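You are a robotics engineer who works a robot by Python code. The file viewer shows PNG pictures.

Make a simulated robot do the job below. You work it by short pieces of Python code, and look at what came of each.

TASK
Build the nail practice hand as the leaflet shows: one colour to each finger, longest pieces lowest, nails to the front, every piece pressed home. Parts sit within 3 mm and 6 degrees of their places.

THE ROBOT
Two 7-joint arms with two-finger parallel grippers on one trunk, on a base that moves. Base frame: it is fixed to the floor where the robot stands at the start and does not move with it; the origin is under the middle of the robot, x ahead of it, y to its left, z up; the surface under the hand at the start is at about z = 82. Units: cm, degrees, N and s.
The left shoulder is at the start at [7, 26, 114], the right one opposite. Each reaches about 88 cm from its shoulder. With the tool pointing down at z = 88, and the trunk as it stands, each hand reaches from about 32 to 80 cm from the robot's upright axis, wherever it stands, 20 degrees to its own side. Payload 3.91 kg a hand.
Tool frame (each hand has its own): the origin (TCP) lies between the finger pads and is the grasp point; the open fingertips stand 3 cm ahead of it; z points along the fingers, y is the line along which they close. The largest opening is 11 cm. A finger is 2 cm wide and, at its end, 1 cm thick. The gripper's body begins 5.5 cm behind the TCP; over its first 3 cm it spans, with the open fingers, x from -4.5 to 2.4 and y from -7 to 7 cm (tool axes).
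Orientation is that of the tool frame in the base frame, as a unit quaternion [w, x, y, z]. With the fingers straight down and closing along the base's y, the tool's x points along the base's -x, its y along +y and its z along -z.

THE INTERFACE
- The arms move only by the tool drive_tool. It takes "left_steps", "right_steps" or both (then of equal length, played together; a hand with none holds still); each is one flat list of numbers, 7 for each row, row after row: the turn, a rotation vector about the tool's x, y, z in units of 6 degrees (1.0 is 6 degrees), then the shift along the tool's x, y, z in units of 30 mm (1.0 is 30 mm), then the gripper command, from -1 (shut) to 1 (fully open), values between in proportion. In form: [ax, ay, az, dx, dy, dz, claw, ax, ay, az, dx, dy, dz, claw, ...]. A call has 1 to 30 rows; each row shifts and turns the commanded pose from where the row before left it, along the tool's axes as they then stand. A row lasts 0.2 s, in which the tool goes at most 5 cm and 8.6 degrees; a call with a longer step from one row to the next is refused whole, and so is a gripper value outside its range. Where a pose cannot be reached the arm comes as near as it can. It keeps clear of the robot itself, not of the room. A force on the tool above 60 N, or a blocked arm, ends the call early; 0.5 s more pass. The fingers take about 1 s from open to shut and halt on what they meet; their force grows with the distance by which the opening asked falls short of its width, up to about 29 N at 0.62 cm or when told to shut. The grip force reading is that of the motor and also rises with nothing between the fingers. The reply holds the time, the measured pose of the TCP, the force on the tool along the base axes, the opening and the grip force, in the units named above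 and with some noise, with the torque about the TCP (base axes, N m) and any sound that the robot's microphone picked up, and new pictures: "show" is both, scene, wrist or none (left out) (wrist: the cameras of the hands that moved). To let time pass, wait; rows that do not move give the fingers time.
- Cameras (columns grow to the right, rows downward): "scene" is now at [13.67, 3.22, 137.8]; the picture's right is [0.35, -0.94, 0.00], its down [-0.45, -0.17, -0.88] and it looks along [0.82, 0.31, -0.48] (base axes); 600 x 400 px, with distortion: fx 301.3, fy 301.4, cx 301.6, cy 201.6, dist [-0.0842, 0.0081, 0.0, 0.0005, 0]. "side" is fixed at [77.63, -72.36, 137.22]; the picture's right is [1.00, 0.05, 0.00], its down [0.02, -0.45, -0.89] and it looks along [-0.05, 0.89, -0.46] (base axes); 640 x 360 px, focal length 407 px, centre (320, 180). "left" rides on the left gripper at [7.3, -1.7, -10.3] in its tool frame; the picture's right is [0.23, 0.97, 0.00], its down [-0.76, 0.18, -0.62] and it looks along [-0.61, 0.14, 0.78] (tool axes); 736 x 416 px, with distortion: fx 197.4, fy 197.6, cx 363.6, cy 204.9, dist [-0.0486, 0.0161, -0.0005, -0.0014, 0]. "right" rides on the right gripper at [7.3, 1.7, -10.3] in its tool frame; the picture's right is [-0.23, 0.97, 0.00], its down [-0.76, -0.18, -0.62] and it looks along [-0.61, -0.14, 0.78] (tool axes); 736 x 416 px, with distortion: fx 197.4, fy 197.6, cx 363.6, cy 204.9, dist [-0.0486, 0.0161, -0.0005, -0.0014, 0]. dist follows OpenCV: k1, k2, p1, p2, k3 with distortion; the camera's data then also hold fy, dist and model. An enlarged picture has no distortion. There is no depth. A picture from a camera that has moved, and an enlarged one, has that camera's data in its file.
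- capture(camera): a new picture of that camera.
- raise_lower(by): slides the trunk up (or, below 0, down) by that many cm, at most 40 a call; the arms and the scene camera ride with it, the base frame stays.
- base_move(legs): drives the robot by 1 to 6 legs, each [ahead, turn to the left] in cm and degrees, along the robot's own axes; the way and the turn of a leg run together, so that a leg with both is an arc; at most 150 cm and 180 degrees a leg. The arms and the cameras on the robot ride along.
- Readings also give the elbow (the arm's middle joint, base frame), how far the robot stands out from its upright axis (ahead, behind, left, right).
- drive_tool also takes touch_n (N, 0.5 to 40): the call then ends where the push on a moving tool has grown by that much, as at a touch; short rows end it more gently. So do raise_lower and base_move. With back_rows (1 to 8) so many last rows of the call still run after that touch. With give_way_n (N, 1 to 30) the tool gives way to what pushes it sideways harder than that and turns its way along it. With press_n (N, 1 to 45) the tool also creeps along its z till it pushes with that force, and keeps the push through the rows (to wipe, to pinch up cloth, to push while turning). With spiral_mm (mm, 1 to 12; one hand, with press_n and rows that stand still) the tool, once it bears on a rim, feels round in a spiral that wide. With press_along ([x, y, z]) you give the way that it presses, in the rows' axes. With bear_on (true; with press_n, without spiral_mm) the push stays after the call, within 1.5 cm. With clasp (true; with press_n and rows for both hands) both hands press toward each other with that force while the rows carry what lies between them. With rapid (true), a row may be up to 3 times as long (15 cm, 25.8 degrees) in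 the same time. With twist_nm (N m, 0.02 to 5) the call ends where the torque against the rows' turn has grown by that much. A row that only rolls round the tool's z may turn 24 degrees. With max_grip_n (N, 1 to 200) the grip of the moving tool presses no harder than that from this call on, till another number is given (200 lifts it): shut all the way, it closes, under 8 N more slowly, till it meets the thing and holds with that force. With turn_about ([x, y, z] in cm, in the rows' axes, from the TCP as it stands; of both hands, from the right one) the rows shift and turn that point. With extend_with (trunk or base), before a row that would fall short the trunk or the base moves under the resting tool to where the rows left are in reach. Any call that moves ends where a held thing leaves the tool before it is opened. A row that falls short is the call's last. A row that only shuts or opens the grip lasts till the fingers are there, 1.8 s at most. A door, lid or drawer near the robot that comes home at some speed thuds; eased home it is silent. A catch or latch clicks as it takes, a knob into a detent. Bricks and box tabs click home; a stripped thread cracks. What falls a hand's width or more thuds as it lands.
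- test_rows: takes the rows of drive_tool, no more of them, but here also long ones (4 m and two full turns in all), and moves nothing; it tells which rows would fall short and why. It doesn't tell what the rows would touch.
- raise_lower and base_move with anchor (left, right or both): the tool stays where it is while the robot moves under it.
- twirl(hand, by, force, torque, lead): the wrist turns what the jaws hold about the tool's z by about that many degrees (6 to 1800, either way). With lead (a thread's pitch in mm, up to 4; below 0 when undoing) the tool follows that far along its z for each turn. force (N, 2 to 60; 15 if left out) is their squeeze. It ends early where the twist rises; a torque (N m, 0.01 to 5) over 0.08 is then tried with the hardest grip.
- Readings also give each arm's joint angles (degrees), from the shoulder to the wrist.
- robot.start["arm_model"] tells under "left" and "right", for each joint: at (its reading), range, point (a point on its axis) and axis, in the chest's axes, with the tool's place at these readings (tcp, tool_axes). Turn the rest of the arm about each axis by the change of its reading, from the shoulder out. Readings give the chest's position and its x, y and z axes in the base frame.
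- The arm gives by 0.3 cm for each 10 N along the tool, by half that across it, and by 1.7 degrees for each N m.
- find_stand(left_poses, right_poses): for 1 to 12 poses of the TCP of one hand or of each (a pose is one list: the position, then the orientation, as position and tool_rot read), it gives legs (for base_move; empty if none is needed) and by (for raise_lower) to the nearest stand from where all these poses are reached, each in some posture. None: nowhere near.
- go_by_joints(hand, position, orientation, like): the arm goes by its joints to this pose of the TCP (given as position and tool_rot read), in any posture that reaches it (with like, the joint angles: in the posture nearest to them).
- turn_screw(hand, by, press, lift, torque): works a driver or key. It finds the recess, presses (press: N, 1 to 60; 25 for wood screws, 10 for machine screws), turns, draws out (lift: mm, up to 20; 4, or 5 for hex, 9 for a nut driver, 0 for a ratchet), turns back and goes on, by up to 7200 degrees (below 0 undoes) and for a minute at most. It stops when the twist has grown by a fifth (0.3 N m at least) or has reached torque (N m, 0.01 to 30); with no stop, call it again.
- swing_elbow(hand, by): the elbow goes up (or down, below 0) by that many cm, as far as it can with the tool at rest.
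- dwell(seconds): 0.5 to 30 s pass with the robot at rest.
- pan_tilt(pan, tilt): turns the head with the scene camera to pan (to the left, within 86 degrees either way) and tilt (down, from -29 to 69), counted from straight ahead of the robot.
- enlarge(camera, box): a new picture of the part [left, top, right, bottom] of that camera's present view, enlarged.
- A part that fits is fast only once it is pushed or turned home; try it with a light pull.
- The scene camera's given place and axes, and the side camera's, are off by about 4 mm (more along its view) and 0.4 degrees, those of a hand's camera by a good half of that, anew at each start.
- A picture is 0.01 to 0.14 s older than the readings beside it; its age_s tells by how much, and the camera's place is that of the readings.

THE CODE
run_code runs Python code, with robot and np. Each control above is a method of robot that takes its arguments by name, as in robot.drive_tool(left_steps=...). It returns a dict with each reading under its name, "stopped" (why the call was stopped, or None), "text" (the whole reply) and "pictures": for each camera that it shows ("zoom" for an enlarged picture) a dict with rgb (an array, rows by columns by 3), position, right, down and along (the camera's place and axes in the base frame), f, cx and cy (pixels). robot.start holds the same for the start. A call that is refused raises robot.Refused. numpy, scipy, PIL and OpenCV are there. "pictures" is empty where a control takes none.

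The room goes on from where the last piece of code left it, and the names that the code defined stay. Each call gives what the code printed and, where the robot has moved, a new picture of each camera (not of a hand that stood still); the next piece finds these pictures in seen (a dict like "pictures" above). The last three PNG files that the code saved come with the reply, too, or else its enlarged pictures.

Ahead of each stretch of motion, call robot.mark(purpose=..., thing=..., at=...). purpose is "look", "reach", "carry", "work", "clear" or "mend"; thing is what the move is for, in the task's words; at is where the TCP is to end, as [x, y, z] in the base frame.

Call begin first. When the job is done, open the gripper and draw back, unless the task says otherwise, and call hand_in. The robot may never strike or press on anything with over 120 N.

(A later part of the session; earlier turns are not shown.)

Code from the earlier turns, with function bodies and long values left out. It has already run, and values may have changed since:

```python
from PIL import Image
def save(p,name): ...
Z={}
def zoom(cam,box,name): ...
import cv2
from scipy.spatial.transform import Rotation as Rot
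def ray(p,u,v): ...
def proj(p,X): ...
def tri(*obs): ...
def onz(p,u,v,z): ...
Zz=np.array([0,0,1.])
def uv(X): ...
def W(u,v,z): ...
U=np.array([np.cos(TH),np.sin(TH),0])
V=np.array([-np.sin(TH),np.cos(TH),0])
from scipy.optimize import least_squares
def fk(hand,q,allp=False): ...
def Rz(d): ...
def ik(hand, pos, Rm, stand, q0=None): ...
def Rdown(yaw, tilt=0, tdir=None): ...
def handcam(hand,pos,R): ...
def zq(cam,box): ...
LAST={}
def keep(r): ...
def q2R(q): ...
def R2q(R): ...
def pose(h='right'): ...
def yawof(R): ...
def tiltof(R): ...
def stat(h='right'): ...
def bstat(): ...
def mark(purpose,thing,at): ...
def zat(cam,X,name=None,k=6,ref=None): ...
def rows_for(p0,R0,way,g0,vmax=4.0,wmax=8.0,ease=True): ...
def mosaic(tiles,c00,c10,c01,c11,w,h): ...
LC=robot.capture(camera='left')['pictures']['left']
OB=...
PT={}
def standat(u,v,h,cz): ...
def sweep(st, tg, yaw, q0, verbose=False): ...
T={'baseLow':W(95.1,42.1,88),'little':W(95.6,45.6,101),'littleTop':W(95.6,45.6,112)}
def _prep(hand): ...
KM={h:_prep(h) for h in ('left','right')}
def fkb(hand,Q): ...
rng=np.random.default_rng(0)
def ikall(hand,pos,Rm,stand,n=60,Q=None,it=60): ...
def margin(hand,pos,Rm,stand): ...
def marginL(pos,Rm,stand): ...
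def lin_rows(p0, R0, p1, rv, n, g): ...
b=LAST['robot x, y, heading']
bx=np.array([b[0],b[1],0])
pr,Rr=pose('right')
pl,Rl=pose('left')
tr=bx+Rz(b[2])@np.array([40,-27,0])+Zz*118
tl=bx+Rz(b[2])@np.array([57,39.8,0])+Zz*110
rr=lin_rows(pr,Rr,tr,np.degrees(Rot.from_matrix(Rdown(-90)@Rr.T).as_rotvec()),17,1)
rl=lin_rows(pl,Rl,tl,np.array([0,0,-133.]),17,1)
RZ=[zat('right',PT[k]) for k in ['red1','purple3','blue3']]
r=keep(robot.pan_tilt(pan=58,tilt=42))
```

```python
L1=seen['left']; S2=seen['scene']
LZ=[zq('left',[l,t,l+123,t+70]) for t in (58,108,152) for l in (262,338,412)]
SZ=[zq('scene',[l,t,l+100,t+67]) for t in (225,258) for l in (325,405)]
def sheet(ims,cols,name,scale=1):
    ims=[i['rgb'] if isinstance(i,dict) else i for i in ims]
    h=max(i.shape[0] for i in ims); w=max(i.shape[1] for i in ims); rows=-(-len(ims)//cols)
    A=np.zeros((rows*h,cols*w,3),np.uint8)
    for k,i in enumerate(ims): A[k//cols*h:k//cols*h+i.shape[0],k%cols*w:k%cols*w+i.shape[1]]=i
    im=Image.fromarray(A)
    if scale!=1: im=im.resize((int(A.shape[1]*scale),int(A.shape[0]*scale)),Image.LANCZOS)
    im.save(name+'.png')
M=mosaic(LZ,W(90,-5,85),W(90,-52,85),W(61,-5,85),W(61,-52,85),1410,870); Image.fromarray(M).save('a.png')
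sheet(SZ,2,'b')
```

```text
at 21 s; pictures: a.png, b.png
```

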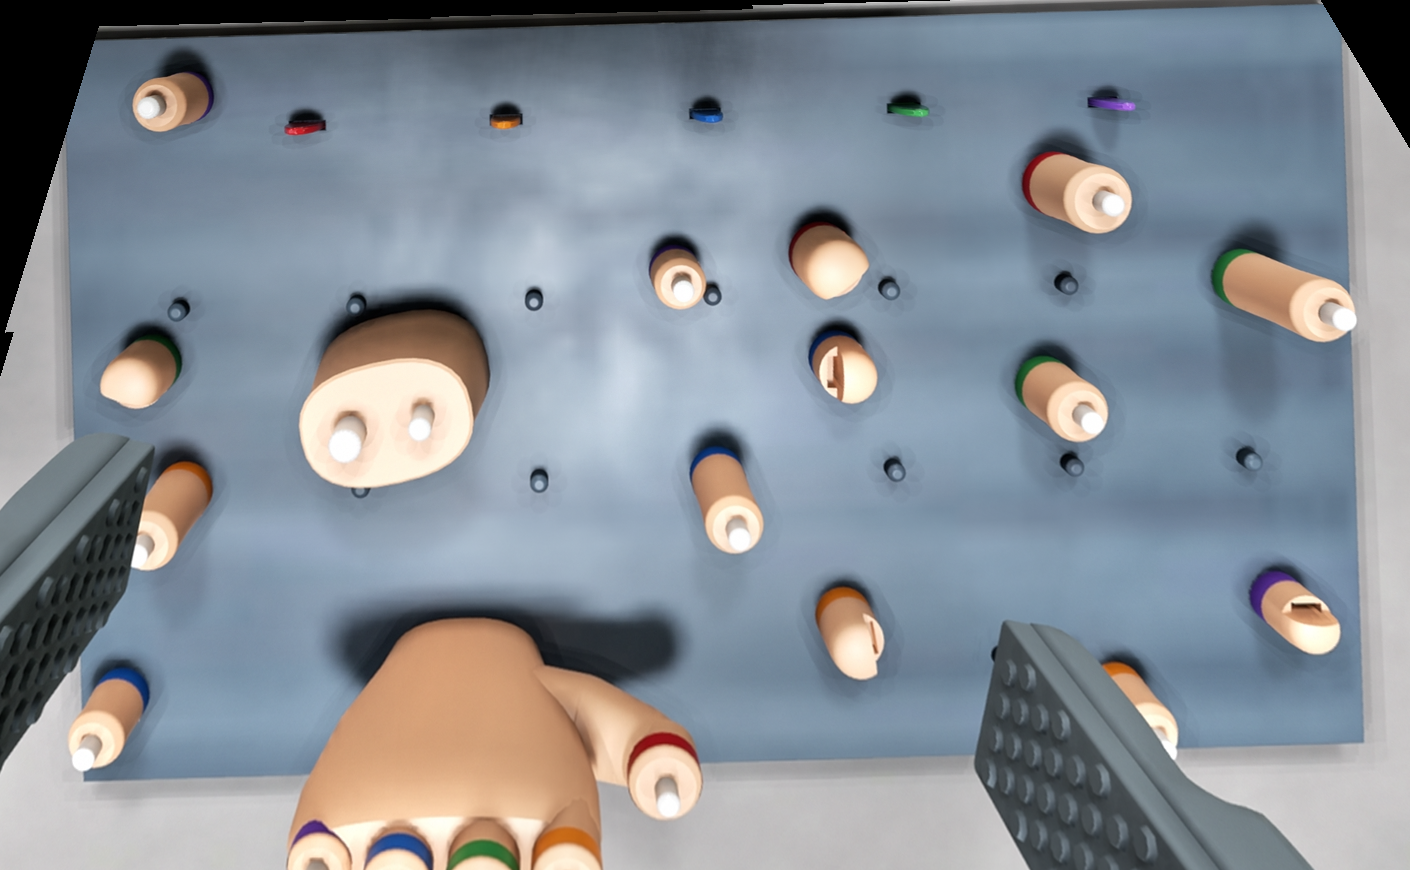

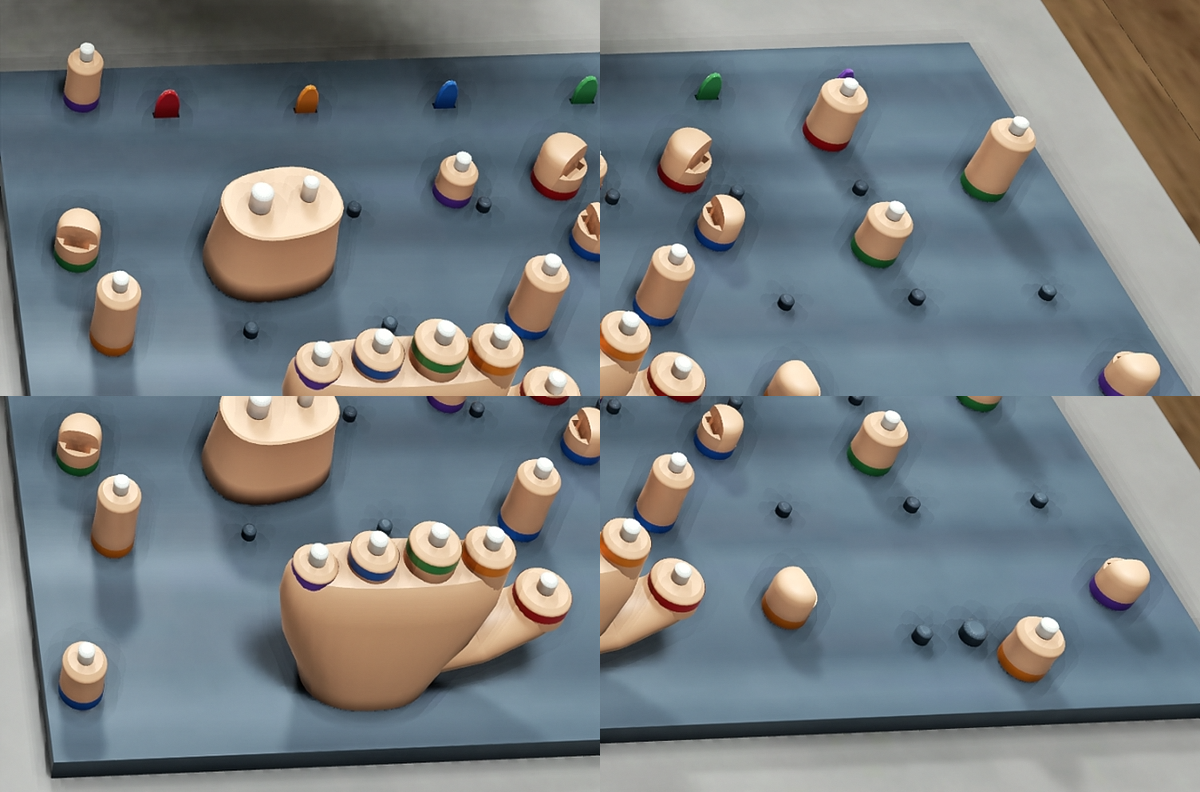

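```python
from scipy import ndimage as ndi
VIEWS={'S0':('scene',Z['s0_full']+[Z['s1'],Z['s2']]),'D':('side',[Z['d1'],Z['d2'],Z['d3']]),'R1':('right',RZ),'L1':('left',LZ),'S2':('scene',SZ)}
CORR={c:np.zeros(6) for c in ('scene','side','left','right')}
def camM(p): 
    M=np.stack([p['right'],p['down'],p['along']],1); u_,_,vt=np.linalg.svd(M); return u_@vt
def fixed(p,cam,c=None,vc=None):
    c=CORR[cam] if c is None else c
    M=camM(p); M2=M@Rot.from_rotvec(np.radians(c[3:])).as_matrix(); pos=np.array(p['position'])+M@c[:3]
    if vc is not None: pos=pos+vc[:3]; M2=Rot.from_rotvec(np.radians(vc[3:])).as_matrix()@M2
    q=dict(p); q.update(position=pos,right=M2[:,0],down=M2[:,1],along=M2[:,2]); return q
def best_tile(tiles,X,m=25):
    bs=None
    for p in tiles:
        a,b=proj(p,X); h,w=p['rgb'].shape[:2]; s=min(a,b,w-a,h-b)
        if s>m and (bs is None or s>bs[0]): bs=(s,p)
    return bs and bs[1]
def crop_los(p,X,half=1.5,ppc=60):
    d=X-p['position']; d/=np.linalg.norm(d); r=np.cross(d,Zz); 
    if np.linalg.norm(r)<1e-3: r=p['right']
    r/=np.linalg.norm(r); dn=np.cross(d,r); n=int(2*half*ppc); g=(np.arange(n)-(n-1)/2)/ppc
    G3=X+g[None,:,None]*r+g[:,None,None]*dn; px=proj(p,G3.reshape(-1,3)).reshape(n,n,2).astype(np.float32)
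    return cv2.remap(p['rgb'].astype(np.uint8),px[...,0],px[...,1],cv2.INTER_CUBIC),px,G3
def det_peg(p,X,search=0.7,dth=22,ppc=60):
    im,px,G3=crop_los(p,X,1.5,ppc); n=im.shape[0]; B=ndi.gaussian_filter(im.min(2).astype(float),1.2)
    yy,xx=np.mgrid[:n,:n]; rr_=np.hypot(yy-(n-1)/2,xx-(n-1)/2)/ppc
    Bs=ndi.gaussian_filter(B,0.1*ppc); iy,ix=np.unravel_index(np.where(rr_<search,Bs,0).argmax(),B.shape)
    lab,_=ndi.label(ndi.binary_opening(B>Bs[iy,ix]-dth,iterations=3)); m=lab==lab[iy,ix]
    if lab[iy,ix]==0: return None,im,0
    m=ndi.binary_fill_holes(m); cy,cx=ndi.center_of_mass(m); im=im.copy()
    im[m^ndi.binary_erosion(m)]=(255,0,0); cv2.circle(im,(int(round(cx)),int(round(cy))),2,(0,0,255),-1)
    return np.array([ndi.map_coordinates(px[...,i],[[cy],[cx]],order=1)[0] for i in (0,1)]),im,m.sum()/ppc**2
PEGS=['purple1','orange1','blue2','wthick','wthin','p_purple','p_blue','p_green','p_orange','p_red','purple2','blue1','red1','green1','orange2','green2']
OBS={}
ims=[]
for vn,(cam,tl_) in VIEWS.items():
    for k in PEGS:
        p=best_tile(tl_,PT[k])
        if p is None: ims.append(np.zeros((180,180,3),np.uint8)); continue
        c,im,a=det_peg(p,PT[k]); ims.append(im)
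        if c is not None: OBS[(vn,k)]=(p,c,a)
sheet(ims,16,'a',0.6)
for vn in VIEWS: print(vn,[round(float(OBS[(vn,k)][2]),2) if (vn,k) in OBS else None for k in PEGS])
```

```text
S0 [0.2, 0.21, 0.22, 0.39, 0.2, 0.21, 0.21, 0.21, 0.21, 0.2, 0.21, 0.2, 0.18, 0.19, 0.2, 8.93]
D [0.19, 0.19, 0.19, 0.35, 0.18, 0.18, 0.18, 0.18, 0.19, 0.19, 0.2, 0.2, 0.2, 0.2, 0.21, 0.2]
R1 [None, None, None, None, None, None, None, None, None, None, 8.99, 4.81, 0.27, 0.25, 0.24, 0.27]
L1 [0.3, 0.21, 0.31, 0.63, 0.3, 0.27, 0.29, 0.25, 0.25, 0.25, 0.33, 0.37, 0.28, 0.28, 0.4, 0.3]
S2 [0.24, 0.26, 0.27, 0.47, 0.23, 0.25, 0.25, 0.25, 0.25, 0.25, 0.24, 0.24, 0.22, 0.22, 0.24, 0.23]
at 21 s; pictures: a.png
```

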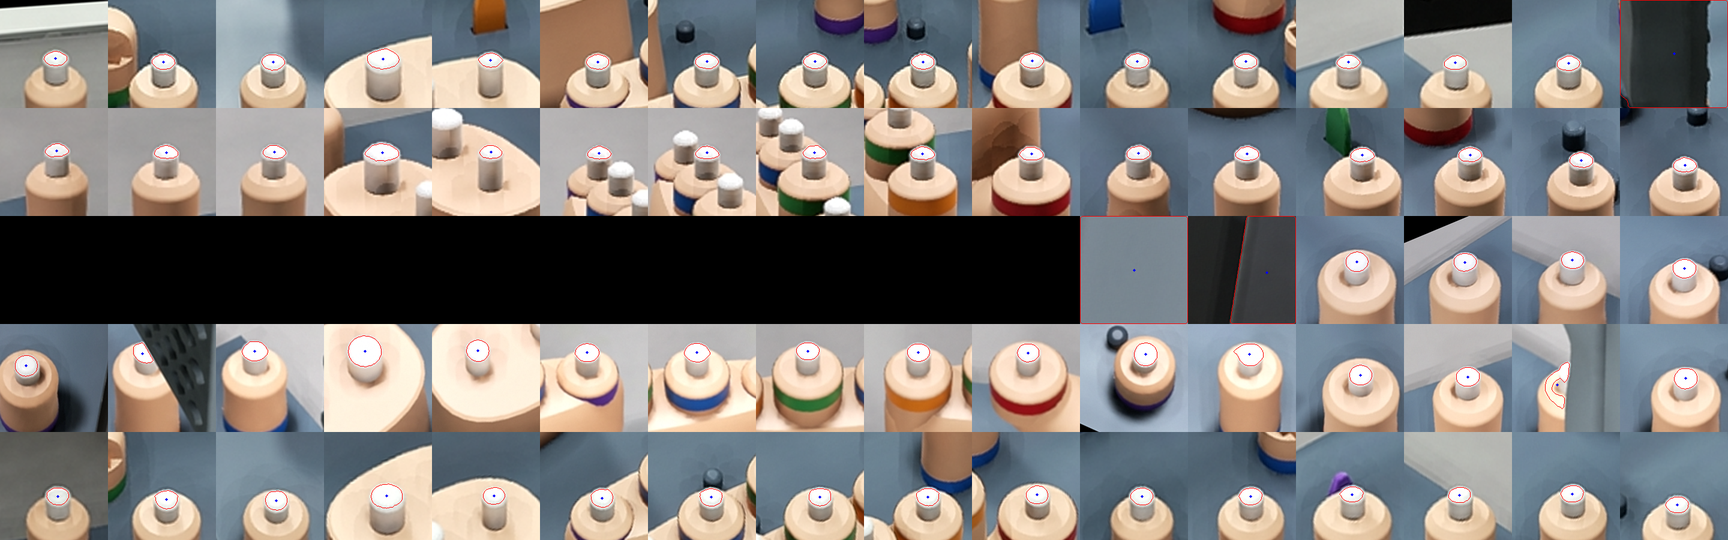

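```python
for k in [('S0','green2'),('R1','purple2'),('R1','blue1'),('L1','orange1'),('L1','orange2')]: OBS.pop(k,None)
p=OBS[('L1','blue1')][0]; c,im,a=det_peg(p,PT['blue1'],dth=12); OBS[('L1','blue1')]=(p,c,a); print(a)
VIEWS['S1']=('scene',[Z['b_s']]); VIEWS['R0']=('right',[Z['b_r']])
for k in ('bthick','bthin'):
    for (n,a,b),vn in zip(OB[k],['S0','S1','D','R0']): OBS[(vn,k)]=(Z[n],np.array([a,b],float),0)
VC={}
def BA(verbose=True,sv=(0.05,0.06)):
    keys=sorted({k for _,k in OBS}); vns=sorted({v for v,_ in OBS}); cams=list(CORR)
    ob=[(vns.index(v),cams.index(VIEWS[v][0]),keys.index(k),p,c) for (v,k),(p,c,a) in OBS.items()]
    vi=np.array([o[0] for o in ob]); ci=np.array([o[1] for o in ob]); ki=np.array([o[2] for o in ob])
    Ms=np.stack([camM(o[3]) for o in ob]); Ps=np.stack([o[3]['position'] for o in ob])
    xy=np.array([[(o[4][0]-o[3]['cx'])/o[3]['f'],(o[4][1]-o[3]['cy'])/o[3]['f'],1] for o in ob])
    sig=np.array([[.4,.4,.6,.4,.4,.4] if c in('scene','side') else [.25,.25,.35,.25,.25,.25] for c in cams]).ravel()
    svv=np.array([[1e-3]*6 if VIEWS[v][0]=='side' else [sv[0]]*3+[sv[1]]*3 for v in vns]).ravel()
    X0=np.array([PT[k] for k in keys])
    def unpack(x): return x[:24].reshape(4,6),x[24:24+6*len(vns)].reshape(-1,6),x[24+6*len(vns):].reshape(-1,3)
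    def resid(x):
        C,Vc,X=unpack(x); M2=Rot.from_rotvec(np.radians(Vc[vi,3:])).as_matrix()@Ms@Rot.from_rotvec(np.radians(C[ci,3:])).as_matrix()
        pos=Ps+np.einsum('nij,nj->ni',Ms,C[ci,:3])+Vc[vi,:3]; d=np.einsum('nij,nj->ni',M2,xy); d/=np.linalg.norm(d,axis=1)[:,None]
        return np.cross(d,X[ki]-pos)
    def f(x):
        C,Vc,X=unpack(x); return np.r_[resid(x).ravel()/0.025,C.ravel()/sig,Vc.ravel()/svv,(X-X0).ravel()/3]
    s=least_squares(f,np.r_[np.concatenate([CORR[c] for c in cams]),np.concatenate([VC.get(v,np.zeros(6)) for v in vns]),X0.ravel()],loss='soft_l1',f_scale=2.5)
    C,Vc,X=unpack(s.x); e=np.linalg.norm(resid(s.x),axis=1); sd=np.sqrt(np.diag(np.linalg.inv(s.jac.T@s.jac)))
    for i,c in enumerate(cams): CORR[c]=C[i]
    for i,v in enumerate(vns): VC[v]=Vc[i]
    for i,k in enumerate(keys): PT[k]=X[i]
    if verbose:
        for i,c in enumerate(cams): print(c,C[i],'sd',sd[6*i:6*i+6])
        for i,v in enumerate(vns): print(v,Vc[i],'rms',round(float(np.sqrt((e[vi==i]**2).mean())),3),'max',round(float(e[vi==i].max()),3))
        if verbose>1:
            for i,k in enumerate(keys): print(k,uv(X[i]),unpack(sd)[2][i])
BA(2)
```

```text
0.3211111111111111
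scene [-0.03 -0.36  0.15  0.13  0.09  0.03] sd [0.21 0.25 0.16 0.15 0.13 0.08]
side [-0.3   0.14 -0.02  0.24 -0.04 -0.16] sd [0.22 0.22 0.24 0.1  0.11 0.15]
left [-0.01 -0.11 -0.34  0.13 -0.    0.08] sd [0.13 0.17 0.15 0.18 0.13 0.13]
right [ 0.14 -0.11  0.27  0.06  0.09 -0.15] sd [0.15 0.17 0.24 0.17 0.17 0.15]
D [-0. -0. -0.  0. -0.  0.] rms 0.011 max 0.028
L1 [ 0.01  0.    0.    0.   -0.01 -0.  ] rms 0.007 max 0.01
R0 [-0.    0.   -0.   -0.    0.01  0.01] rms 0.028 max 0.029
R1 [-0. -0. -0.  0.  0.  0.] rms 0.007 max 0.012
S0 [-0.    0.01  0.01 -0.01 -0.   -0.  ] rms 0.008 max 0.015
S1 [-0.   -0.   -0.   -0.    0.01  0.  ] rms 0.028 max 0.028
S2 [ 0.01 -0.01 -0.01  0.01 -0.01 -0.  ] rms 0.005 max 0.011
blue1 [ 73.83 -29.14  88.  ] [0.1  0.11 0.19]
blue2 [66.14 -8.38 86.61] [0.09 0.1  0.2 ]
bthick [94.42 40.79 84.64] [0.14 0.12 0.25]
bthin [94.75 43.03 84.65] [0.14 0.13 0.25]
green1 [ 80.65 -47.53  88.28] [0.12 0.13 0.19]
green2 [ 76.91 -40.6   86.78] [0.11 0.12 0.19]
orange1 [ 73.31 -10.57  87.9 ] [0.09 0.1  0.2 ]
orange2 [ 66.22 -43.08  86.49] [0.11 0.13 0.19]
p_blue [ 66.87 -19.2   93.2 ] [0.1  0.1  0.19]
p_green [ 66.94 -21.49  93.6 ] [0.1  0.11 0.19]
p_orange [ 67.   -23.74  93.19] [0.1  0.11 0.19]
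p_purple [ 66.81 -17.    92.51] [0.1  0.1  0.19]
p_red [ 67.08 -26.74  89.81] [0.1  0.11 0.19]
purple1 [ 87.01 -10.68  87.2 ] [0.1  0.09 0.2 ]
purple2 [ 80.9  -27.67  86.1 ] [0.1  0.11 0.19]
red1 [ 83.95 -40.97  87.38] [0.11 0.12 0.19]
wthick [ 77.06 -17.17  88.81] [0.1  0.1  0.19]
wthin [ 77.55 -19.41  88.8 ] [0.1  0.1  0.19]
at 21 s; pictures: none, as the robot has not moved
```

```python
H='left'
ST={'g':1.0,'yaw':yawof(pose('left')[1])}
def gcmd(w): return float(np.clip(w/5.5-1,-1,1))
def curyaw():
    y=yawof(pose(H)[1]); return y+360*round((ST['yaw']-y)/360)
def plan(way,vmax=4.6,wmax=8.3,acc=1.3,v0=1.2,v1=0.8,rad=4.0,start=None):
    """way: list of (pos, yaw or None, grip or None). Returns rows and list of poses. Tool ends upright."""
    p0,R0=start[:2] if start else pose(H); y0=start[2] if start else curyaw()
    pts=[p0]+[np.array(w[0],float) for w in way]; dense=[pts[0]]; idx=[0]
    for i in range(1,len(pts)):
        a,b=pts[i-1],pts[i]
        if i<len(pts)-1:
            c=pts[i+1]; la,lc=np.linalg.norm(b-a),np.linalg.norm(c-b); r_=min(rad,la*(0.5 if i>1 else 0.7),lc*(0.5 if i<len(pts)-2 else 0.7))
            s0=b+(a-b)/la*r_; s1=b+(c-b)/lc*r_
            dense+=list(np.linspace(dense[-1],s0,120)[1:]); t=np.linspace(0,1,81)[1:,None]
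            dense+=list((1-t)**2*s0+2*t*(1-t)*b+t**2*s1); idx.append(len(dense)-41)
        else:
            dense+=list(np.linspace(dense[-1],b,120)[1:]); idx.append(len(dense)-1)
    dense=np.array(dense); s=np.r_[0,np.cumsum(np.linalg.norm(np.diff(dense,axis=0),axis=1)+1e-7)]
    ks=[0]+[s[idx[i+1]] for i,w in enumerate(way) if w[1] is not None]; ys=[y0]+[w[1] for w in way if w[1] is not None]
    ss=np.linspace(0,s[-1],1500); D3=np.stack([np.interp(ss,s,dense[:,j]) for j in range(3)],1); Y=np.interp(ss,ks,ys)
    lim=np.minimum(vmax,np.minimum(np.sqrt(v0**2+2*acc*ss),np.sqrt(v1**2+2*acc*(s[-1]-ss))))
    cost=np.r_[0,np.cumsum(np.maximum(np.diff(ss)/lim[1:],np.abs(np.diff(Y))/wmax))]; n=max(1,int(np.ceil(cost[-1])))
    sk=np.interp(np.linspace(0,cost[-1],n+1),cost,ss)
    Pk=np.stack([np.interp(sk,ss,D3[:,j]) for j in range(3)],1); Yk=np.interp(sk,ss,Y)
    E=Rot.from_matrix(R0@Rdown(y0).T).as_rotvec()
    Rk=[Rot.from_rotvec(E*(1-i/n)).as_matrix()@Rdown(Yk[i]) for i in range(n+1)]
    g=ST['g']; rows=[]
    for i in range(n):
        seg=min(int(np.searchsorted(s[idx[1:]],(sk[i]+sk[i+1])/2)),len(way)-1)
        for w in way[:seg+1]:
            if len(w)>2 and w[2] is not None: g=w[2]
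        rows+=list(np.degrees(Rot.from_matrix(Rk[i].T@Rk[i+1]).as_rotvec())/6)+list(Rk[i].T@(Pk[i+1]-Pk[i])/3)+[g]
    return [float(x) for x in rows],g,Yk[-1]
def drive(rows,**kw):
    kw.setdefault('show','none')
    r=keep(robot.drive_tool(left_steps=rows,**kw)); ST['g']=rows[-1]
    extra=[l for l in r['text'].split('\n') if not l.startswith(('clock','left_','right_','trunk','robot x','stands','chest','head'))]
    if extra: print('  >>',extra)
    return r
def move(way,test=True,**kw):
    pk={k:kw.pop(k) for k in list(kw) if k in('vmax','wmax','acc','v0','v1','rad')}
    rows,g,y=plan(way,**pk)
    if test:
        t=robot.test_rows(left_steps=rows[:210])['text']
        if 'every row is in reach' not in t: raise RuntimeError(t)
    for i in range(0,len(rows),210):
        r=drive(rows[i:i+210],**kw)
        if r['stopped']: break
    ST['yaw']=y; print(len(rows)//7,'rows; err',uv(pose(H)[0]-way[-1][0]),end=' '); stat(H); return r
def ang(v): return float(np.degrees(np.arctan2(v@V,v@U)))
wc=(PT['wthick']+PT['wthin'])/2; wy=ang(PT['wthin']-PT['wthick']); print(uv(wc),wy,ang(PT['bthin']-PT['bthick']),np.linalg.norm(PT['wthin']-PT['wthick']),np.linalg.norm(PT['bthin']-PT['bthick']))
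tg=np.r_[wc[:2],93.5]
mark('reach','wrist piece',np.r_[wc[:2],88.3])
move([(tg+Zz*4,wy+8,gcmd(7.5)),(tg,wy,None)])
```

```text
[ 77.31 -18.29  88.81] -77.71268626382158 81.54156608887861 2.296369367808931 2.2609956308042283
  >> ["left joints allow a turn about the tool's z of: [120.0, -230.0]"]
10 rows; err [0.08 0.15 0.13] t=23.5 left uvz=[ 77.39 -18.14  93.63] yaw=-77.7 tilt=[ 0.08 -0.09] F=[-0.44 -0.9  -0.6 ] w=7.49 gf=0.1 q=[99.4, 47.2, -123.4, 100.8, -62.7, 1.4, -56.9] stop=None
at 24 s; pictures: scene, left, side
```

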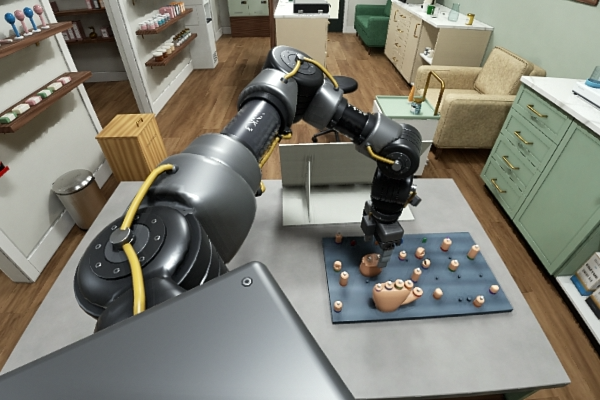

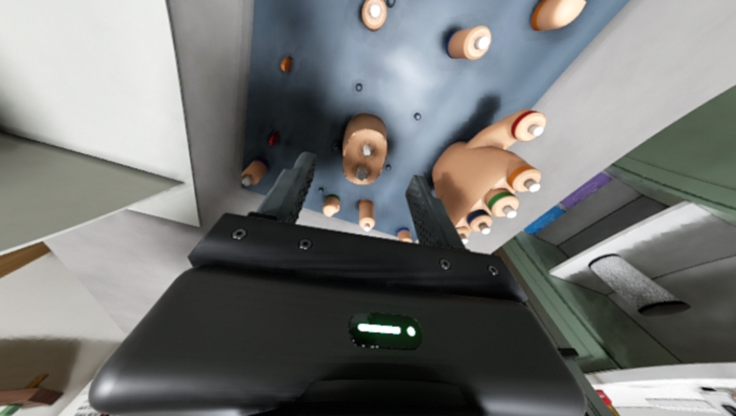

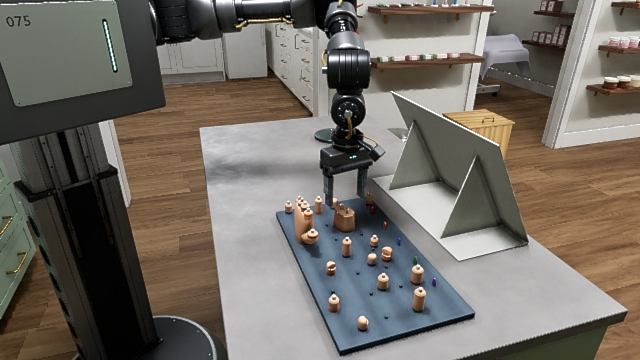

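```python
def addview(vn,keys,cam='left',dth=22,search=0.6,show=True):
    ref={cam:robot.capture(camera=cam)['pictures'][cam]}; tl_=[]; ims=[]
    for k in keys:
        a,b=proj(ref[cam],PT[k]); h,w=ref[cam]['rgb'].shape[:2]
        if not(5<a<w-5 and 5<b<h-5): print(k,'out'); continue
        p=zat(cam,PT[k],ref=ref); tl_.append(p)
        q=fixed(p,cam); c,im,a=det_peg2(q,PT[k],search,dth); ims.append(im)
        if c is not None:
            o,d=ray(q,*c); e=np.cross(d,PT[k]-o); print(k,round(float(a),2),'miss',round(float(np.linalg.norm(e)),2),end=' | '); OBS[(vn,k)]=(p,c,a)
    print(); VIEWS[vn]=(cam,tl_)
    if show: sheet(ims,min(8,len(ims)),'a')
def det_peg2(p,X,search=0.5,dth=22,ppc=60):
    im,px,G3=crop_los(p,X,1.5,ppc); n=im.shape[0]; f_=im.astype(float)
    B=ndi.gaussian_filter(f_[...,2]-1.0*np.clip(f_[...,0]-f_[...,2],0,None)-1.0*np.clip(f_[...,2]-f_[...,0]-8,0,None),1.2)
    yy,xx=np.mgrid[:n,:n]; rr_=np.hypot(yy-(n-1)/2,xx-(n-1)/2)/ppc
    Bs=ndi.gaussian_filter(B,0.1*ppc); iy,ix=np.unravel_index(np.where(rr_<search,Bs,-999).argmax(),B.shape)
    lab,_=ndi.label(ndi.binary_opening(B>Bs[iy,ix]-dth,iterations=3)); m=lab==lab[iy,ix]
    if lab[iy,ix]==0: return None,im,0
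    m=ndi.binary_fill_holes(m); cy,cx=ndi.center_of_mass(m); im=im.copy()
    im[m^ndi.binary_erosion(m)]=(255,0,0); cv2.circle(im,(int(round(cx)),int(round(cy))),2,(0,0,255),-1)
    return np.array([ndi.map_coordinates(px[...,i],[[cy],[cx]],order=1)[0] for i in (0,1)]),im,m.sum()/ppc**2
addview('L2',['wthick','wthin','purple2','blue1','p_red','p_orange','p_green','p_blue','orange1','purple1'],dth=28)
def overlay(p,pts=(),lines=(),col=(0,255,0)):
    im=np.ascontiguousarray(p['rgb'].astype(np.uint8)).copy()
    for X in pts:
        a=proj(p,X); cv2.circle(im,(int(round(a[0]*8)),int(round(a[1]*8))),16,(255,0,0),-1,cv2.LINE_AA,3)
    for L in lines:
        a=proj(p,np.array(L)); cv2.polylines(im,[np.round(a*8).astype(np.int32)],False,col,1,cv2.LINE_AA,3)
    return im
def finger_lines(p,R,w):
    out=[]
    for s in(1,-1):
        y0,y1=s*w/2,s*(w/2+1)
        out.append([p+R@np.array(c) for c in[(1,y0,0),(1,y0,3),(-1,y0,3),(-1,y0,0)]]); out.append([p+R@np.array(c) for c in[(1,y0,3),(1,y1,3),(-1,y1,3),(-1,y0,3)]])
    return out
p,R=pose('left'); w=LAST['left_gripper_width']; FL=finger_lines(p,R,w)
ims=[overlay(fixed(zat(c,p+R@np.array(o)),c),lines=FL) for c,o in[('side',(0,0,2)),('scene',(0,0,2)),('left',(0,-w/2,2.5)),('left',(0,w/2,2.5))]]
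sheet(ims,2,'b')
```

```text
wthick 3.61 miss 0.88 | wthin 0.25 miss 0.24 | purple2 out
blue1 0.3 miss 0.19 | p_red 0.23 miss 0.18 | p_orange 0.23 miss 0.15 | p_green 0.21 miss 0.15 | p_blue 0.2 miss 0.13 | orange1 0.24 miss 0.14 | purple1 0.27 miss 0.19 |
at 24 s; pictures: a.png, b.png
```

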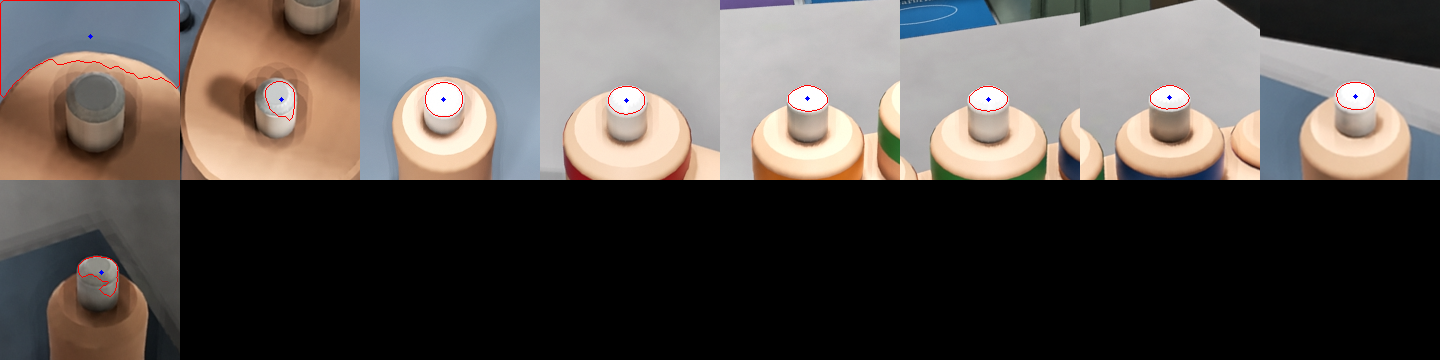

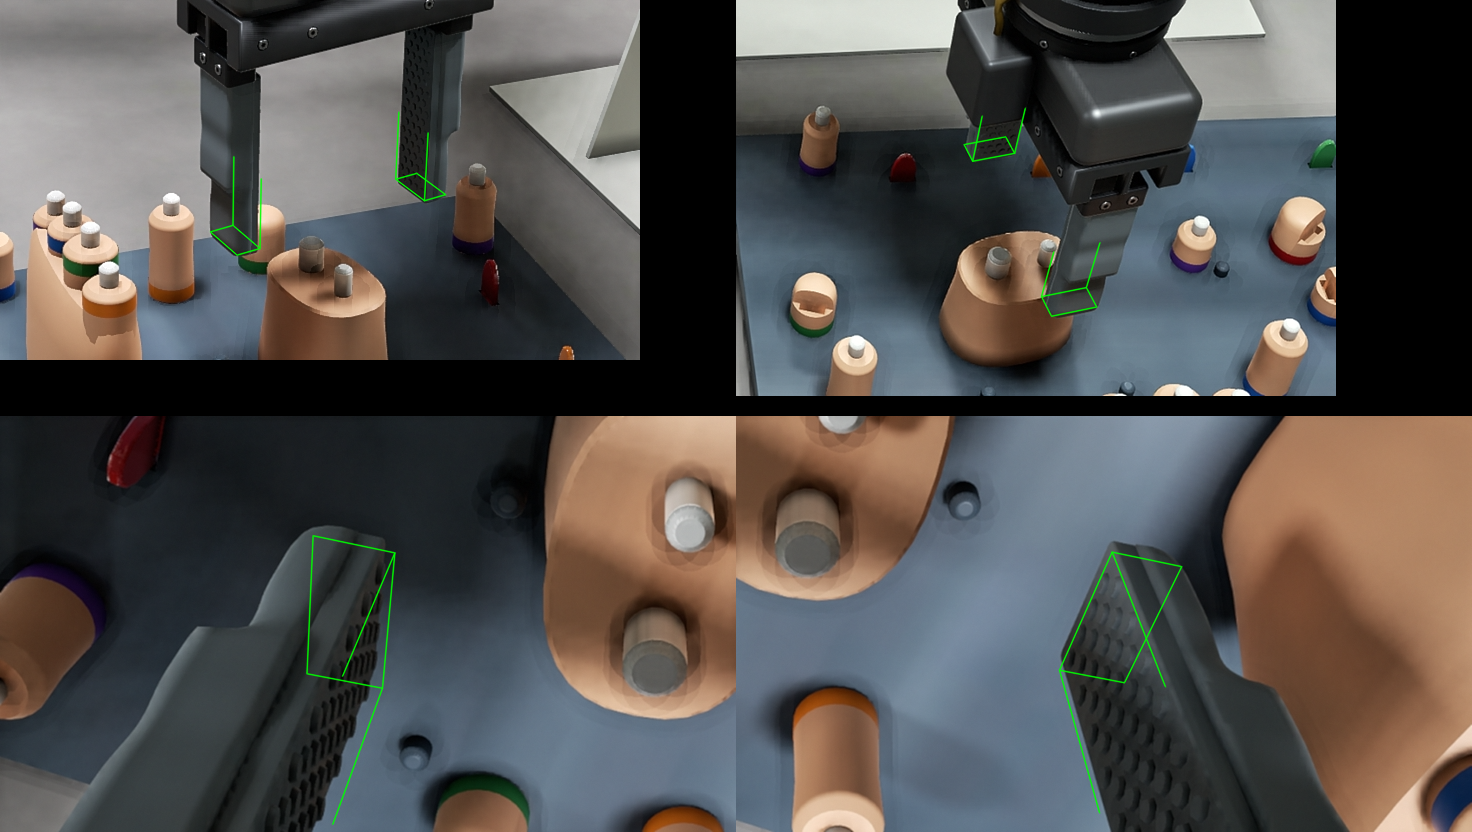

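```python
def manual(vn,k,cx,cy,ppc=60,half=1.5):
    p=OBS[(vn,k)][0]; q=fixed(p,VIEWS[vn][0]); im,px,G3=crop_los(q,PT[k],half,ppc)
    OBS[(vn,k)]=(p,np.array([ndi.map_coordinates(px[...,i],[[cy],[cx]],order=1)[0] for i in (0,1)]),0)
manual('L2','wthick',95,96); manual('L2','wthin',95,96); manual('L2','purple1',98,89)
BA(2)
# wrist piece outline, top face
q=fixed(zat('left',PT['wthick']*.5+PT['wthin']*.5,k=4),'left')
wc=(PT['wthick']+PT['wthin'])/2; wy=ang(PT['wthin']-PT['wthick']); Rw=Rdown(wy)
def rect(tiles,c,R,hx,hy,ppc=80):
    # top view on the level plane through c; picture right = R x, up = R x turned left
    ex=R[:,0]; ey=np.cross(Zz,ex); tiles=tiles if isinstance(tiles,list) else [tiles]
    im=mosaic(tiles,c-hx*ex+hy*ey,c+hx*ex+hy*ey,c-hx*ex-hy*ey,c+hx*ex-hy*ey,int(2*hx*ppc)+1,int(2*hy*ppc)+1); return np.ascontiguousarray(im)
def grid(im,ppc,step=0.5):
    h,w=im.shape[:2]; cx,cy=(w-1)/2,(h-1)/2; im=im.copy()
    for i in range(-20,21):
        for j in range(-20,21):
            x,y=int(round(cx+i*step*ppc)),int(round(cy+j*step*ppc))
            if 0<=x<w and 0<=y<h: cv2.circle(im,(x,y),2 if (i%2==0 and j%2==0) else 1,(255,0,0) if i==0 or j==0 else (0,255,0),-1)
    return im
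sheet([grid(rect(q,wc-Zz*0.8,Rw,3.5,3),80),grid(rect([fixed(t,'left') for t in LZ],wc-Zz*0.8,Rw,3.5,3),80)],2,'a')
```

```text
scene [ 0.04 -0.25  0.09  0.22  0.06  0.02] sd [0.18 0.22 0.15 0.13 0.12 0.08]
side [-0.28  0.22 -0.13  0.26 -0.03 -0.26] sd [0.18 0.21 0.21 0.1  0.1  0.12]
left [ 0.07 -0.03 -0.36  0.28  0.01  0.08] sd [0.08 0.13 0.14 0.13 0.11 0.12]
right [ 0.16 -0.08  0.18  0.09  0.05 -0.22] sd [0.15 0.16 0.22 0.16 0.16 0.13]
D [-0. -0. -0.  0. -0.  0.] rms 0.011 max 0.028
L1 [ 0.01  0.02 -0.01  0.02 -0.    0.01] rms 0.009 max 0.017
L2 [-0.01 -0.    0.01 -0.02  0.01 -0.01] rms 0.009 max 0.018
R0 [ 0.    0.01  0.    0.   -0.    0.  ] rms 0.028 max 0.029
R1 [ 0.01 -0.01 -0.   -0.   -0.01  0.01] rms 0.007 max 0.012
S0 [-0.    0.01  0.01 -0.01 -0.01 -0.01] rms 0.008 max 0.014
S1 [-0.01 -0.   -0.   -0.01  0.02  0.  ] rms 0.029 max 0.029
S2 [ 0.01 -0.01 -0.    0.01 -0.02 -0.  ] rms 0.005 max 0.01
blue1 [ 73.87 -29.22  87.97] [0.07 0.07 0.18]
blue2 [66.16 -8.44 86.57] [0.07 0.07 0.18]
bthick [94.44 40.78 84.64] [0.12 0.12 0.23]
bthin [94.77 43.02 84.66] [0.12 0.12 0.23]
green1 [ 80.7  -47.62  88.28] [0.08 0.1  0.18]
green2 [ 76.96 -40.68  86.76] [0.08 0.09 0.18]
orange1 [ 73.33 -10.63  87.87] [0.06 0.07 0.18]
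orange2 [ 66.26 -43.17  86.46] [0.08 0.09 0.18]
p_blue [ 66.89 -19.27  93.17] [0.07 0.07 0.18]
p_green [ 66.96 -21.56  93.57] [0.07 0.07 0.18]
p_orange [ 67.02 -23.81  93.17] [0.07 0.07 0.18]
p_purple [ 66.82 -17.07  92.48] [0.07 0.07 0.18]
p_red [ 67.11 -26.82  89.77] [0.07 0.08 0.18]
purple1 [ 87.05 -10.73  87.2 ] [0.07 0.07 0.19]
purple2 [ 80.95 -27.74  86.08] [0.07 0.07 0.18]
red1 [ 84.01 -41.05  87.38] [0.08 0.09 0.18]
wthick [ 77.09 -17.23  88.8 ] [0.06 0.07 0.18]
wthin [ 77.58 -19.47  88.79] [0.06 0.07 0.18]
at 24 s; pictures: a.png
```

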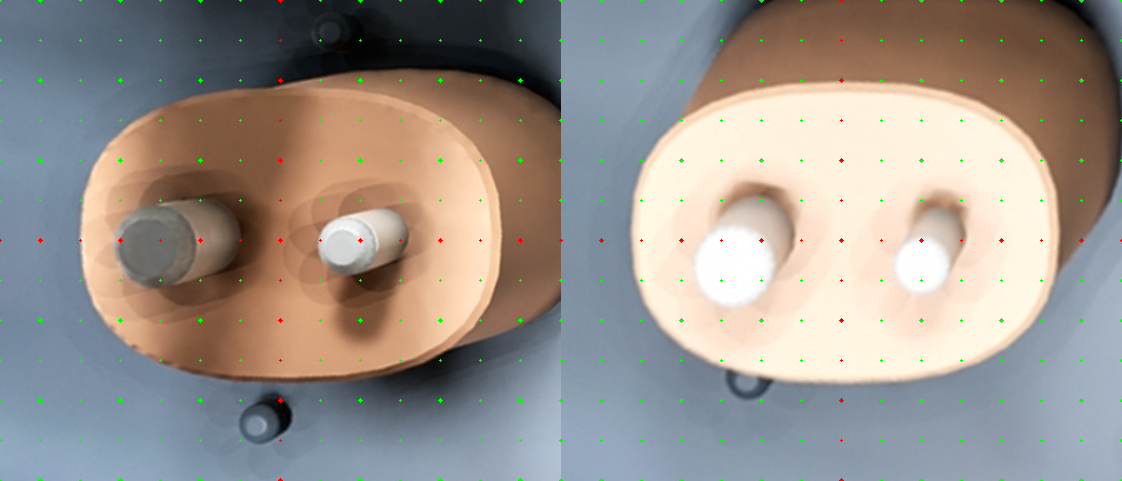

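```python
def grip(w=None,n=1,**kw):
    g=-1. if w is None else gcmd(w)
    r=drive([0,0,0,0,0,0,g]*n,**kw); stat(H); return r
move([(np.r_[wc[:2],88.2],wy,gcmd(6.5))],test=False)
grip()
PG=pose(H)
ims=[zat('left',wc,k=4,ref={'left':robot.capture(camera='left')['pictures']['left']}),zat('side',wc-Zz*2)]
ims=[overlay(fixed(ims[0],'left'),pts=[PT['wthick'],PT['wthin']]),overlay(fixed(ims[1],'side'),pts=[PT['wthick'],PT['wthin']])]
sheet(ims,2,'a')
```

```text
>> ["left joints allow a turn about the tool's z of: [120.0, -240.0]"]
3 rows; err [-0.16 -0.15 -0.06] t=25.4 left uvz=[ 77.18 -18.51  88.14] yaw=-77.7 tilt=[0.09 0.08] F=[ 0.  0. -1.] w=6.52 gf=0.1 q=[92.2, 44.9, -123.7, 95.7, -57.8, -1.5, -59.0] stop=None
  >> ["left joints allow a turn about the tool's z of: [120.0, -240.0]"]
t=26.6 left uvz=[ 77.19 -18.53  88.12] yaw=-77.7 tilt=[0.09 0.08] F=[-0.21  0.29  0.1 ] w=4.0 gf=28.9 q=[92.1, 44.9, -123.7, 95.6, -57.8, -1.5, -59.0] stop=None
at 27 s; pictures: scene, left, side, a.png
```

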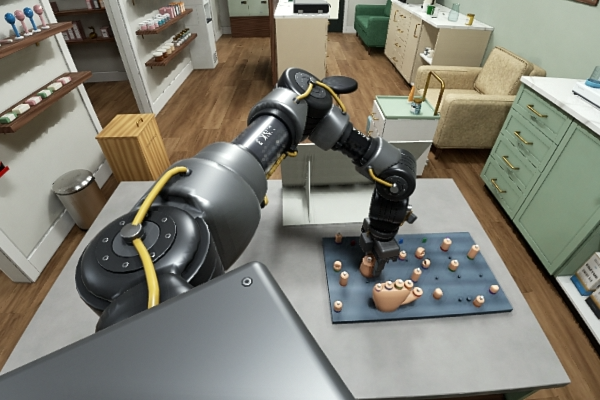

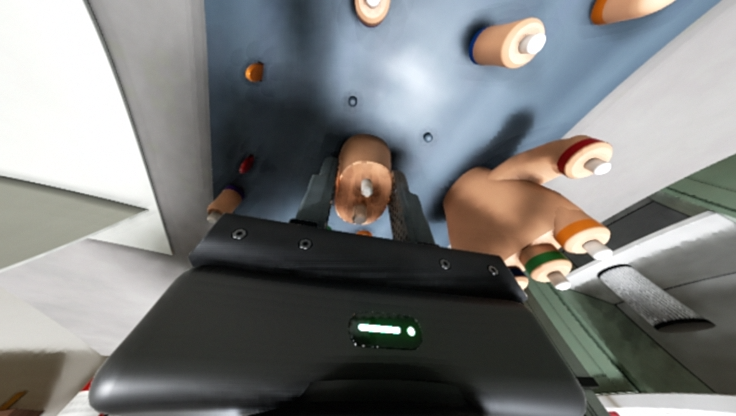

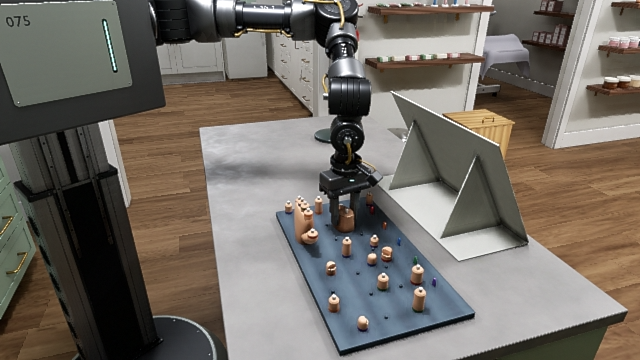

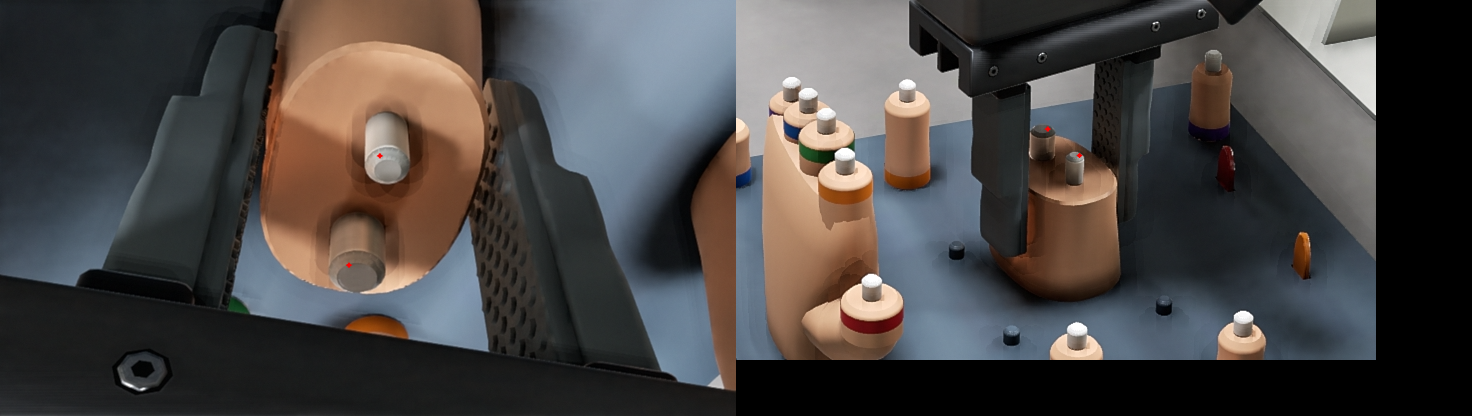

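```python
def circ(c,r,n=48,a0=0,a1=360,R=None):
    a=np.radians(np.linspace(a0,a1,n)); o=np.stack([np.cos(a),np.sin(a),0*a],1)*r
    return c+(o if R is None else o@R.T)
def peg_curves(p,X,r,ch=0.1,side=0.35):
    # X = centre of the flat top
    d=X-p['position']; az=np.degrees(np.arctan2(d[1],d[0])); t=np.array([-np.sin(np.radians(az)),np.cos(np.radians(az)),0])
    C=[circ(X,r-ch),circ(X-Zz*ch,r)]
    for s in(1,-1): C.append(np.linspace(X-Zz*ch+s*r*t,X-Zz*(ch+side)+s*r*t,10))
    return C
def edge_fit(p,curves,X,search=0.5,step=0.04,sig=1.2,wts=None):
    im=p['rgb'].astype(np.float32); im=np.log(im+20)
    gx=np.stack([ndi.gaussian_filter(im[...,i],sig,order=(0,1)) for i in range(3)],-1); gy=np.stack([ndi.gaussian_filter(im[...,i],sig,order=(1,0)) for i in range(3)],-1)
    P3=np.concatenate(curves); Tn=np.concatenate([np.gradient(proj(p,c),axis=0) for c in curves]); Tn/=np.linalg.norm(Tn,axis=1)[:,None]+1e-9; N=np.c_[-Tn[:,1],Tn[:,0]]
    w=np.concatenate([np.full(len(c),1. if wts is None else wts[i]) for i,c in enumerate(curves)])
    def score(O):
        Y=P3[None]+O[:,None]-p['position']; zc=Y@p['along']; a=((Y@p['right'])/zc*p['f']+p['cx']).astype(np.float32); b=((Y@p['down'])/zc*p['f']+p['cy']).astype(np.float32)
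        Gx=cv2.remap(gx,a,b,cv2.INTER_LINEAR); Gy=cv2.remap(gy,a,b,cv2.INTER_LINEAR)
        gn=np.linalg.norm(Gx*N[None,:,0,None]+Gy*N[None,:,1,None],axis=-1); gt=np.linalg.norm(Gx*Tn[None,:,0,None]+Gy*Tn[None,:,1,None],axis=-1)
        return ((np.sqrt(gn)-np.sqrt(gt))*w).sum(1)/w.sum()
    o=np.zeros(3)
    for sr,st in((search,step),(step*1.5,step/6)):
        g=np.arange(-sr,sr+1e-9,st); O=o+np.stack(np.meshgrid(g,g,[0]),-1).reshape(-1,3); s=score(O); o=O[s.argmax()]
    return X+o,float(s.max()),[c+o for c in curves]
def cropov(p,X,curves,half=1.0,ppc=110):
    im,px,G3=crop_los(p,X,half,ppc); n=im.shape[0]; r=G3[0,1]-G3[0,0]; dn=G3[1,0]-G3[0,0]; d=X-p['position']; im=np.ascontiguousarray(im)
    for c in curves:
        Y=c-p['position']; Y=Y*((d@d)/(Y@d))[:,None]+p['position']-G3[0,0]; a=np.c_[Y@r/(r@r),Y@dn/(dn@dn)]
        for q in a[::2]: cv2.circle(im,(int(round(q[0]*8)),int(round(q[1]*8))),5,(0,255,0),-1,cv2.LINE_AA,3)
    return im
def snap(cam='left'): return {cam:robot.capture(camera=cam)['pictures'][cam]}
def fit_peg(X,r=0.3,cam='left',search=0.5,ref=None,ch=0.1):
    ref=ref or snap(cam); raw=zat(cam,X,ref=ref); p=fixed(raw,cam)
    Y,s,C=edge_fit(p,peg_curves(p,X,r,ch),X,search); return Y,s,cropov(p,Y,C),raw
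ims=[]
for k,rs in(('wthick',(0.42,0.45,0.48)),('wthin',(0.28,0.3,0.325))):
    for r_ in rs:
        Y,s,im,_=fit_peg(PT[k]+Zz*0.05,r_); ims.append(im); print(k,r_,uv(Y),round(s,3),PG[1].T@(Y-PG[0]))
for k in ('blue1','p_red'):
    for r_ in (0.28,0.3,0.325):
        Y,s,im,_=fit_peg(PT[k]+Zz*0.05,r_); ims.append(im); print(k,r_,uv(Y),uv(Y-PT[k]),round(s,3))
sheet(ims,6,'a')
```

```text
wthick 0.42 [ 76.8  -17.07  88.85] 0.119 [-1.52  0.07 -0.72]
wthick 0.45 [ 76.86 -17.07  88.85] 0.143 [-1.5   0.01 -0.72]
wthick 0.48 [ 76.88 -17.11  88.85] 0.17 [-1.46  0.   -0.72]
wthin 0.28 [ 77.41 -19.24  88.84] 0.174 [ 0.74 -0.07 -0.72]
wthin 0.3 [ 77.41 -19.26  88.84] 0.158 [ 0.76 -0.06 -0.72]
wthin 0.325 [ 77.38 -19.28  88.84] 0.226 [ 0.77 -0.02 -0.72]
blue1 0.28 [ 74.39 -28.85  88.02] [0.52 0.36 0.05] 0.08
blue1 0.3 [ 74.38 -28.83  88.02] [0.51 0.38 0.05] 0.085
blue1 0.325 [ 73.84 -29.04  88.02] [-0.03  0.17  0.05] 0.105
p_red 0.28 [ 66.99 -26.64  89.82] [-0.13  0.18  0.05] 0.073
p_red 0.3 [ 67.01 -26.63  89.82] [-0.1   0.18  0.05] 0.077
p_red 0.325 [ 67.05 -26.62  89.82] [-0.06  0.19  0.05] 0.122
at 27 s; pictures: a.png
```

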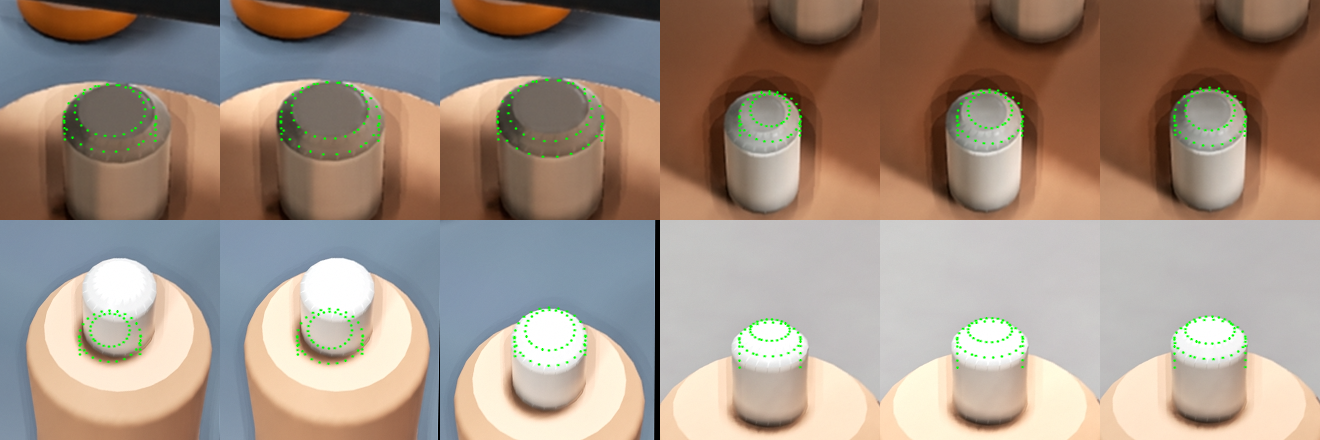

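```python
CH=0.15; DT=0.09
cs=[robot.capture(camera='left') for _ in range(8)]
print([k for k in cs[0] if k!='pictures'][:8])
print(np.array([c['pictures']['left']['position'] for c in cs]).std(0), np.degrees(np.array([c['pictures']['left']['along'] for c in cs]).std(0)))
if 'left_position' in cs[0]:
    print(np.array([c['left_position'] for c in cs]).std(0)); print(uv(np.array([c['left_position'] for c in cs]).mean(0)))
    for c in cs[:4]:
        R=q2R(c['left_tool_rot']); print(R.T@(c['pictures']['left']['position']-c['left_position']),(R.T@c['pictures']['left']['along']*100))
def peg_curves(p,X,r,ch=CH,side=0.3):
    X=X+Zz*DT; d=X-p['position']; az=np.degrees(np.arctan2(d[1],d[0])); t=np.array([-np.sin(np.radians(az)),np.cos(np.radians(az)),0])
    C=[circ(X,r-ch,32),circ(X-Zz*ch,r,40,az+50,az+310)]
    for s in(1,-1): C.append(np.linspace(X-Zz*ch+s*r*t,X-Zz*(ch+side)+s*r*t,14))
    return C
RAD=lambda k: 0.485 if 'thick' in k else 0.335
def fit_peg(X,r=0.335,cam='left',search=0.4,ref=None,raw=None):
    raw=raw or zat(cam,X,ref=ref or snap(cam)); p=fixed(raw,cam)
    Y,s,C=edge_fit(p,peg_curves(p,X,r),X,search,sig=max(1.0,0.018*p['f']/np.linalg.norm(X-p['position']))); return Y,s,cropov(p,Y,C,0.9,100),raw
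def addview(vn,keys,cam='left',search=0.4,name='a'):
    ref=snap(cam); tl_=[]; ims=[]
    for k in keys:
        a,b=proj(ref[cam],PT[k]); h,w=ref[cam]['rgb'].shape[:2]
        if not(8<a<w-8 and 8<b<h-8): print(k,'out'); continue
        Y,s,im,raw=fit_peg(PT[k],RAD(k),cam,search,ref); tl_.append(raw); ims.append(im)
        OBS[(vn,k)]=(raw,proj(fixed(raw,cam),Y),s); print(k,uv(Y-PT[k])[:2],round(s,2),end=' | ')
    print(); VIEWS[vn]=(cam,tl_)
    if name: sheet(ims,min(8,len(ims)),name)
    return ims
ims=addview('L3',['blue1','p_red','p_orange','p_green','p_blue','purple1'],name=None)
for (vn,k),(raw,c,a) in list(OBS.items()):
    if vn=='L2':
        Y,s,im,_=fit_peg(PT[k],RAD(k),'left',0.25,raw=raw); ims.append(im); print(k,uv(Y-PT[k])[:2],round(s,2),end=' | '); OBS[(vn,k)]=(raw,proj(fixed(raw,'left'),Y),s)
sheet(ims,8,'a')
```

```text
['stopped', 'text', 'taken']
[0. 0. 0.] [0. 0. 0.]
blue1 [-0.04  0.17] 0.09 | p_red [-0.04  0.18] 0.14 | p_orange [0.06 0.18] 0.15 | p_green [-0.06  0.23] 0.21 | p_blue [-0.14 -0.1 ] 0.09 | purple1 [0.04 0.23] 0.21 | 
wthick [ 0.14 -0.29] 0.17 | wthin [ 0.14 -0.21] 0.22 | blue1 [0.26 0.15] 0.14 | p_red [-0.  0.] 0.11 | p_orange [-0.02  0.  ] 0.17 | p_green [-0.03 -0.  ] 0.17 | p_blue [-0.02  0.01] 0.2 | orange1 [-0.02  0.04] 0.14 | purple1 [0.05 0.06] 0.24 |
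at 27 s; pictures: a.png
```

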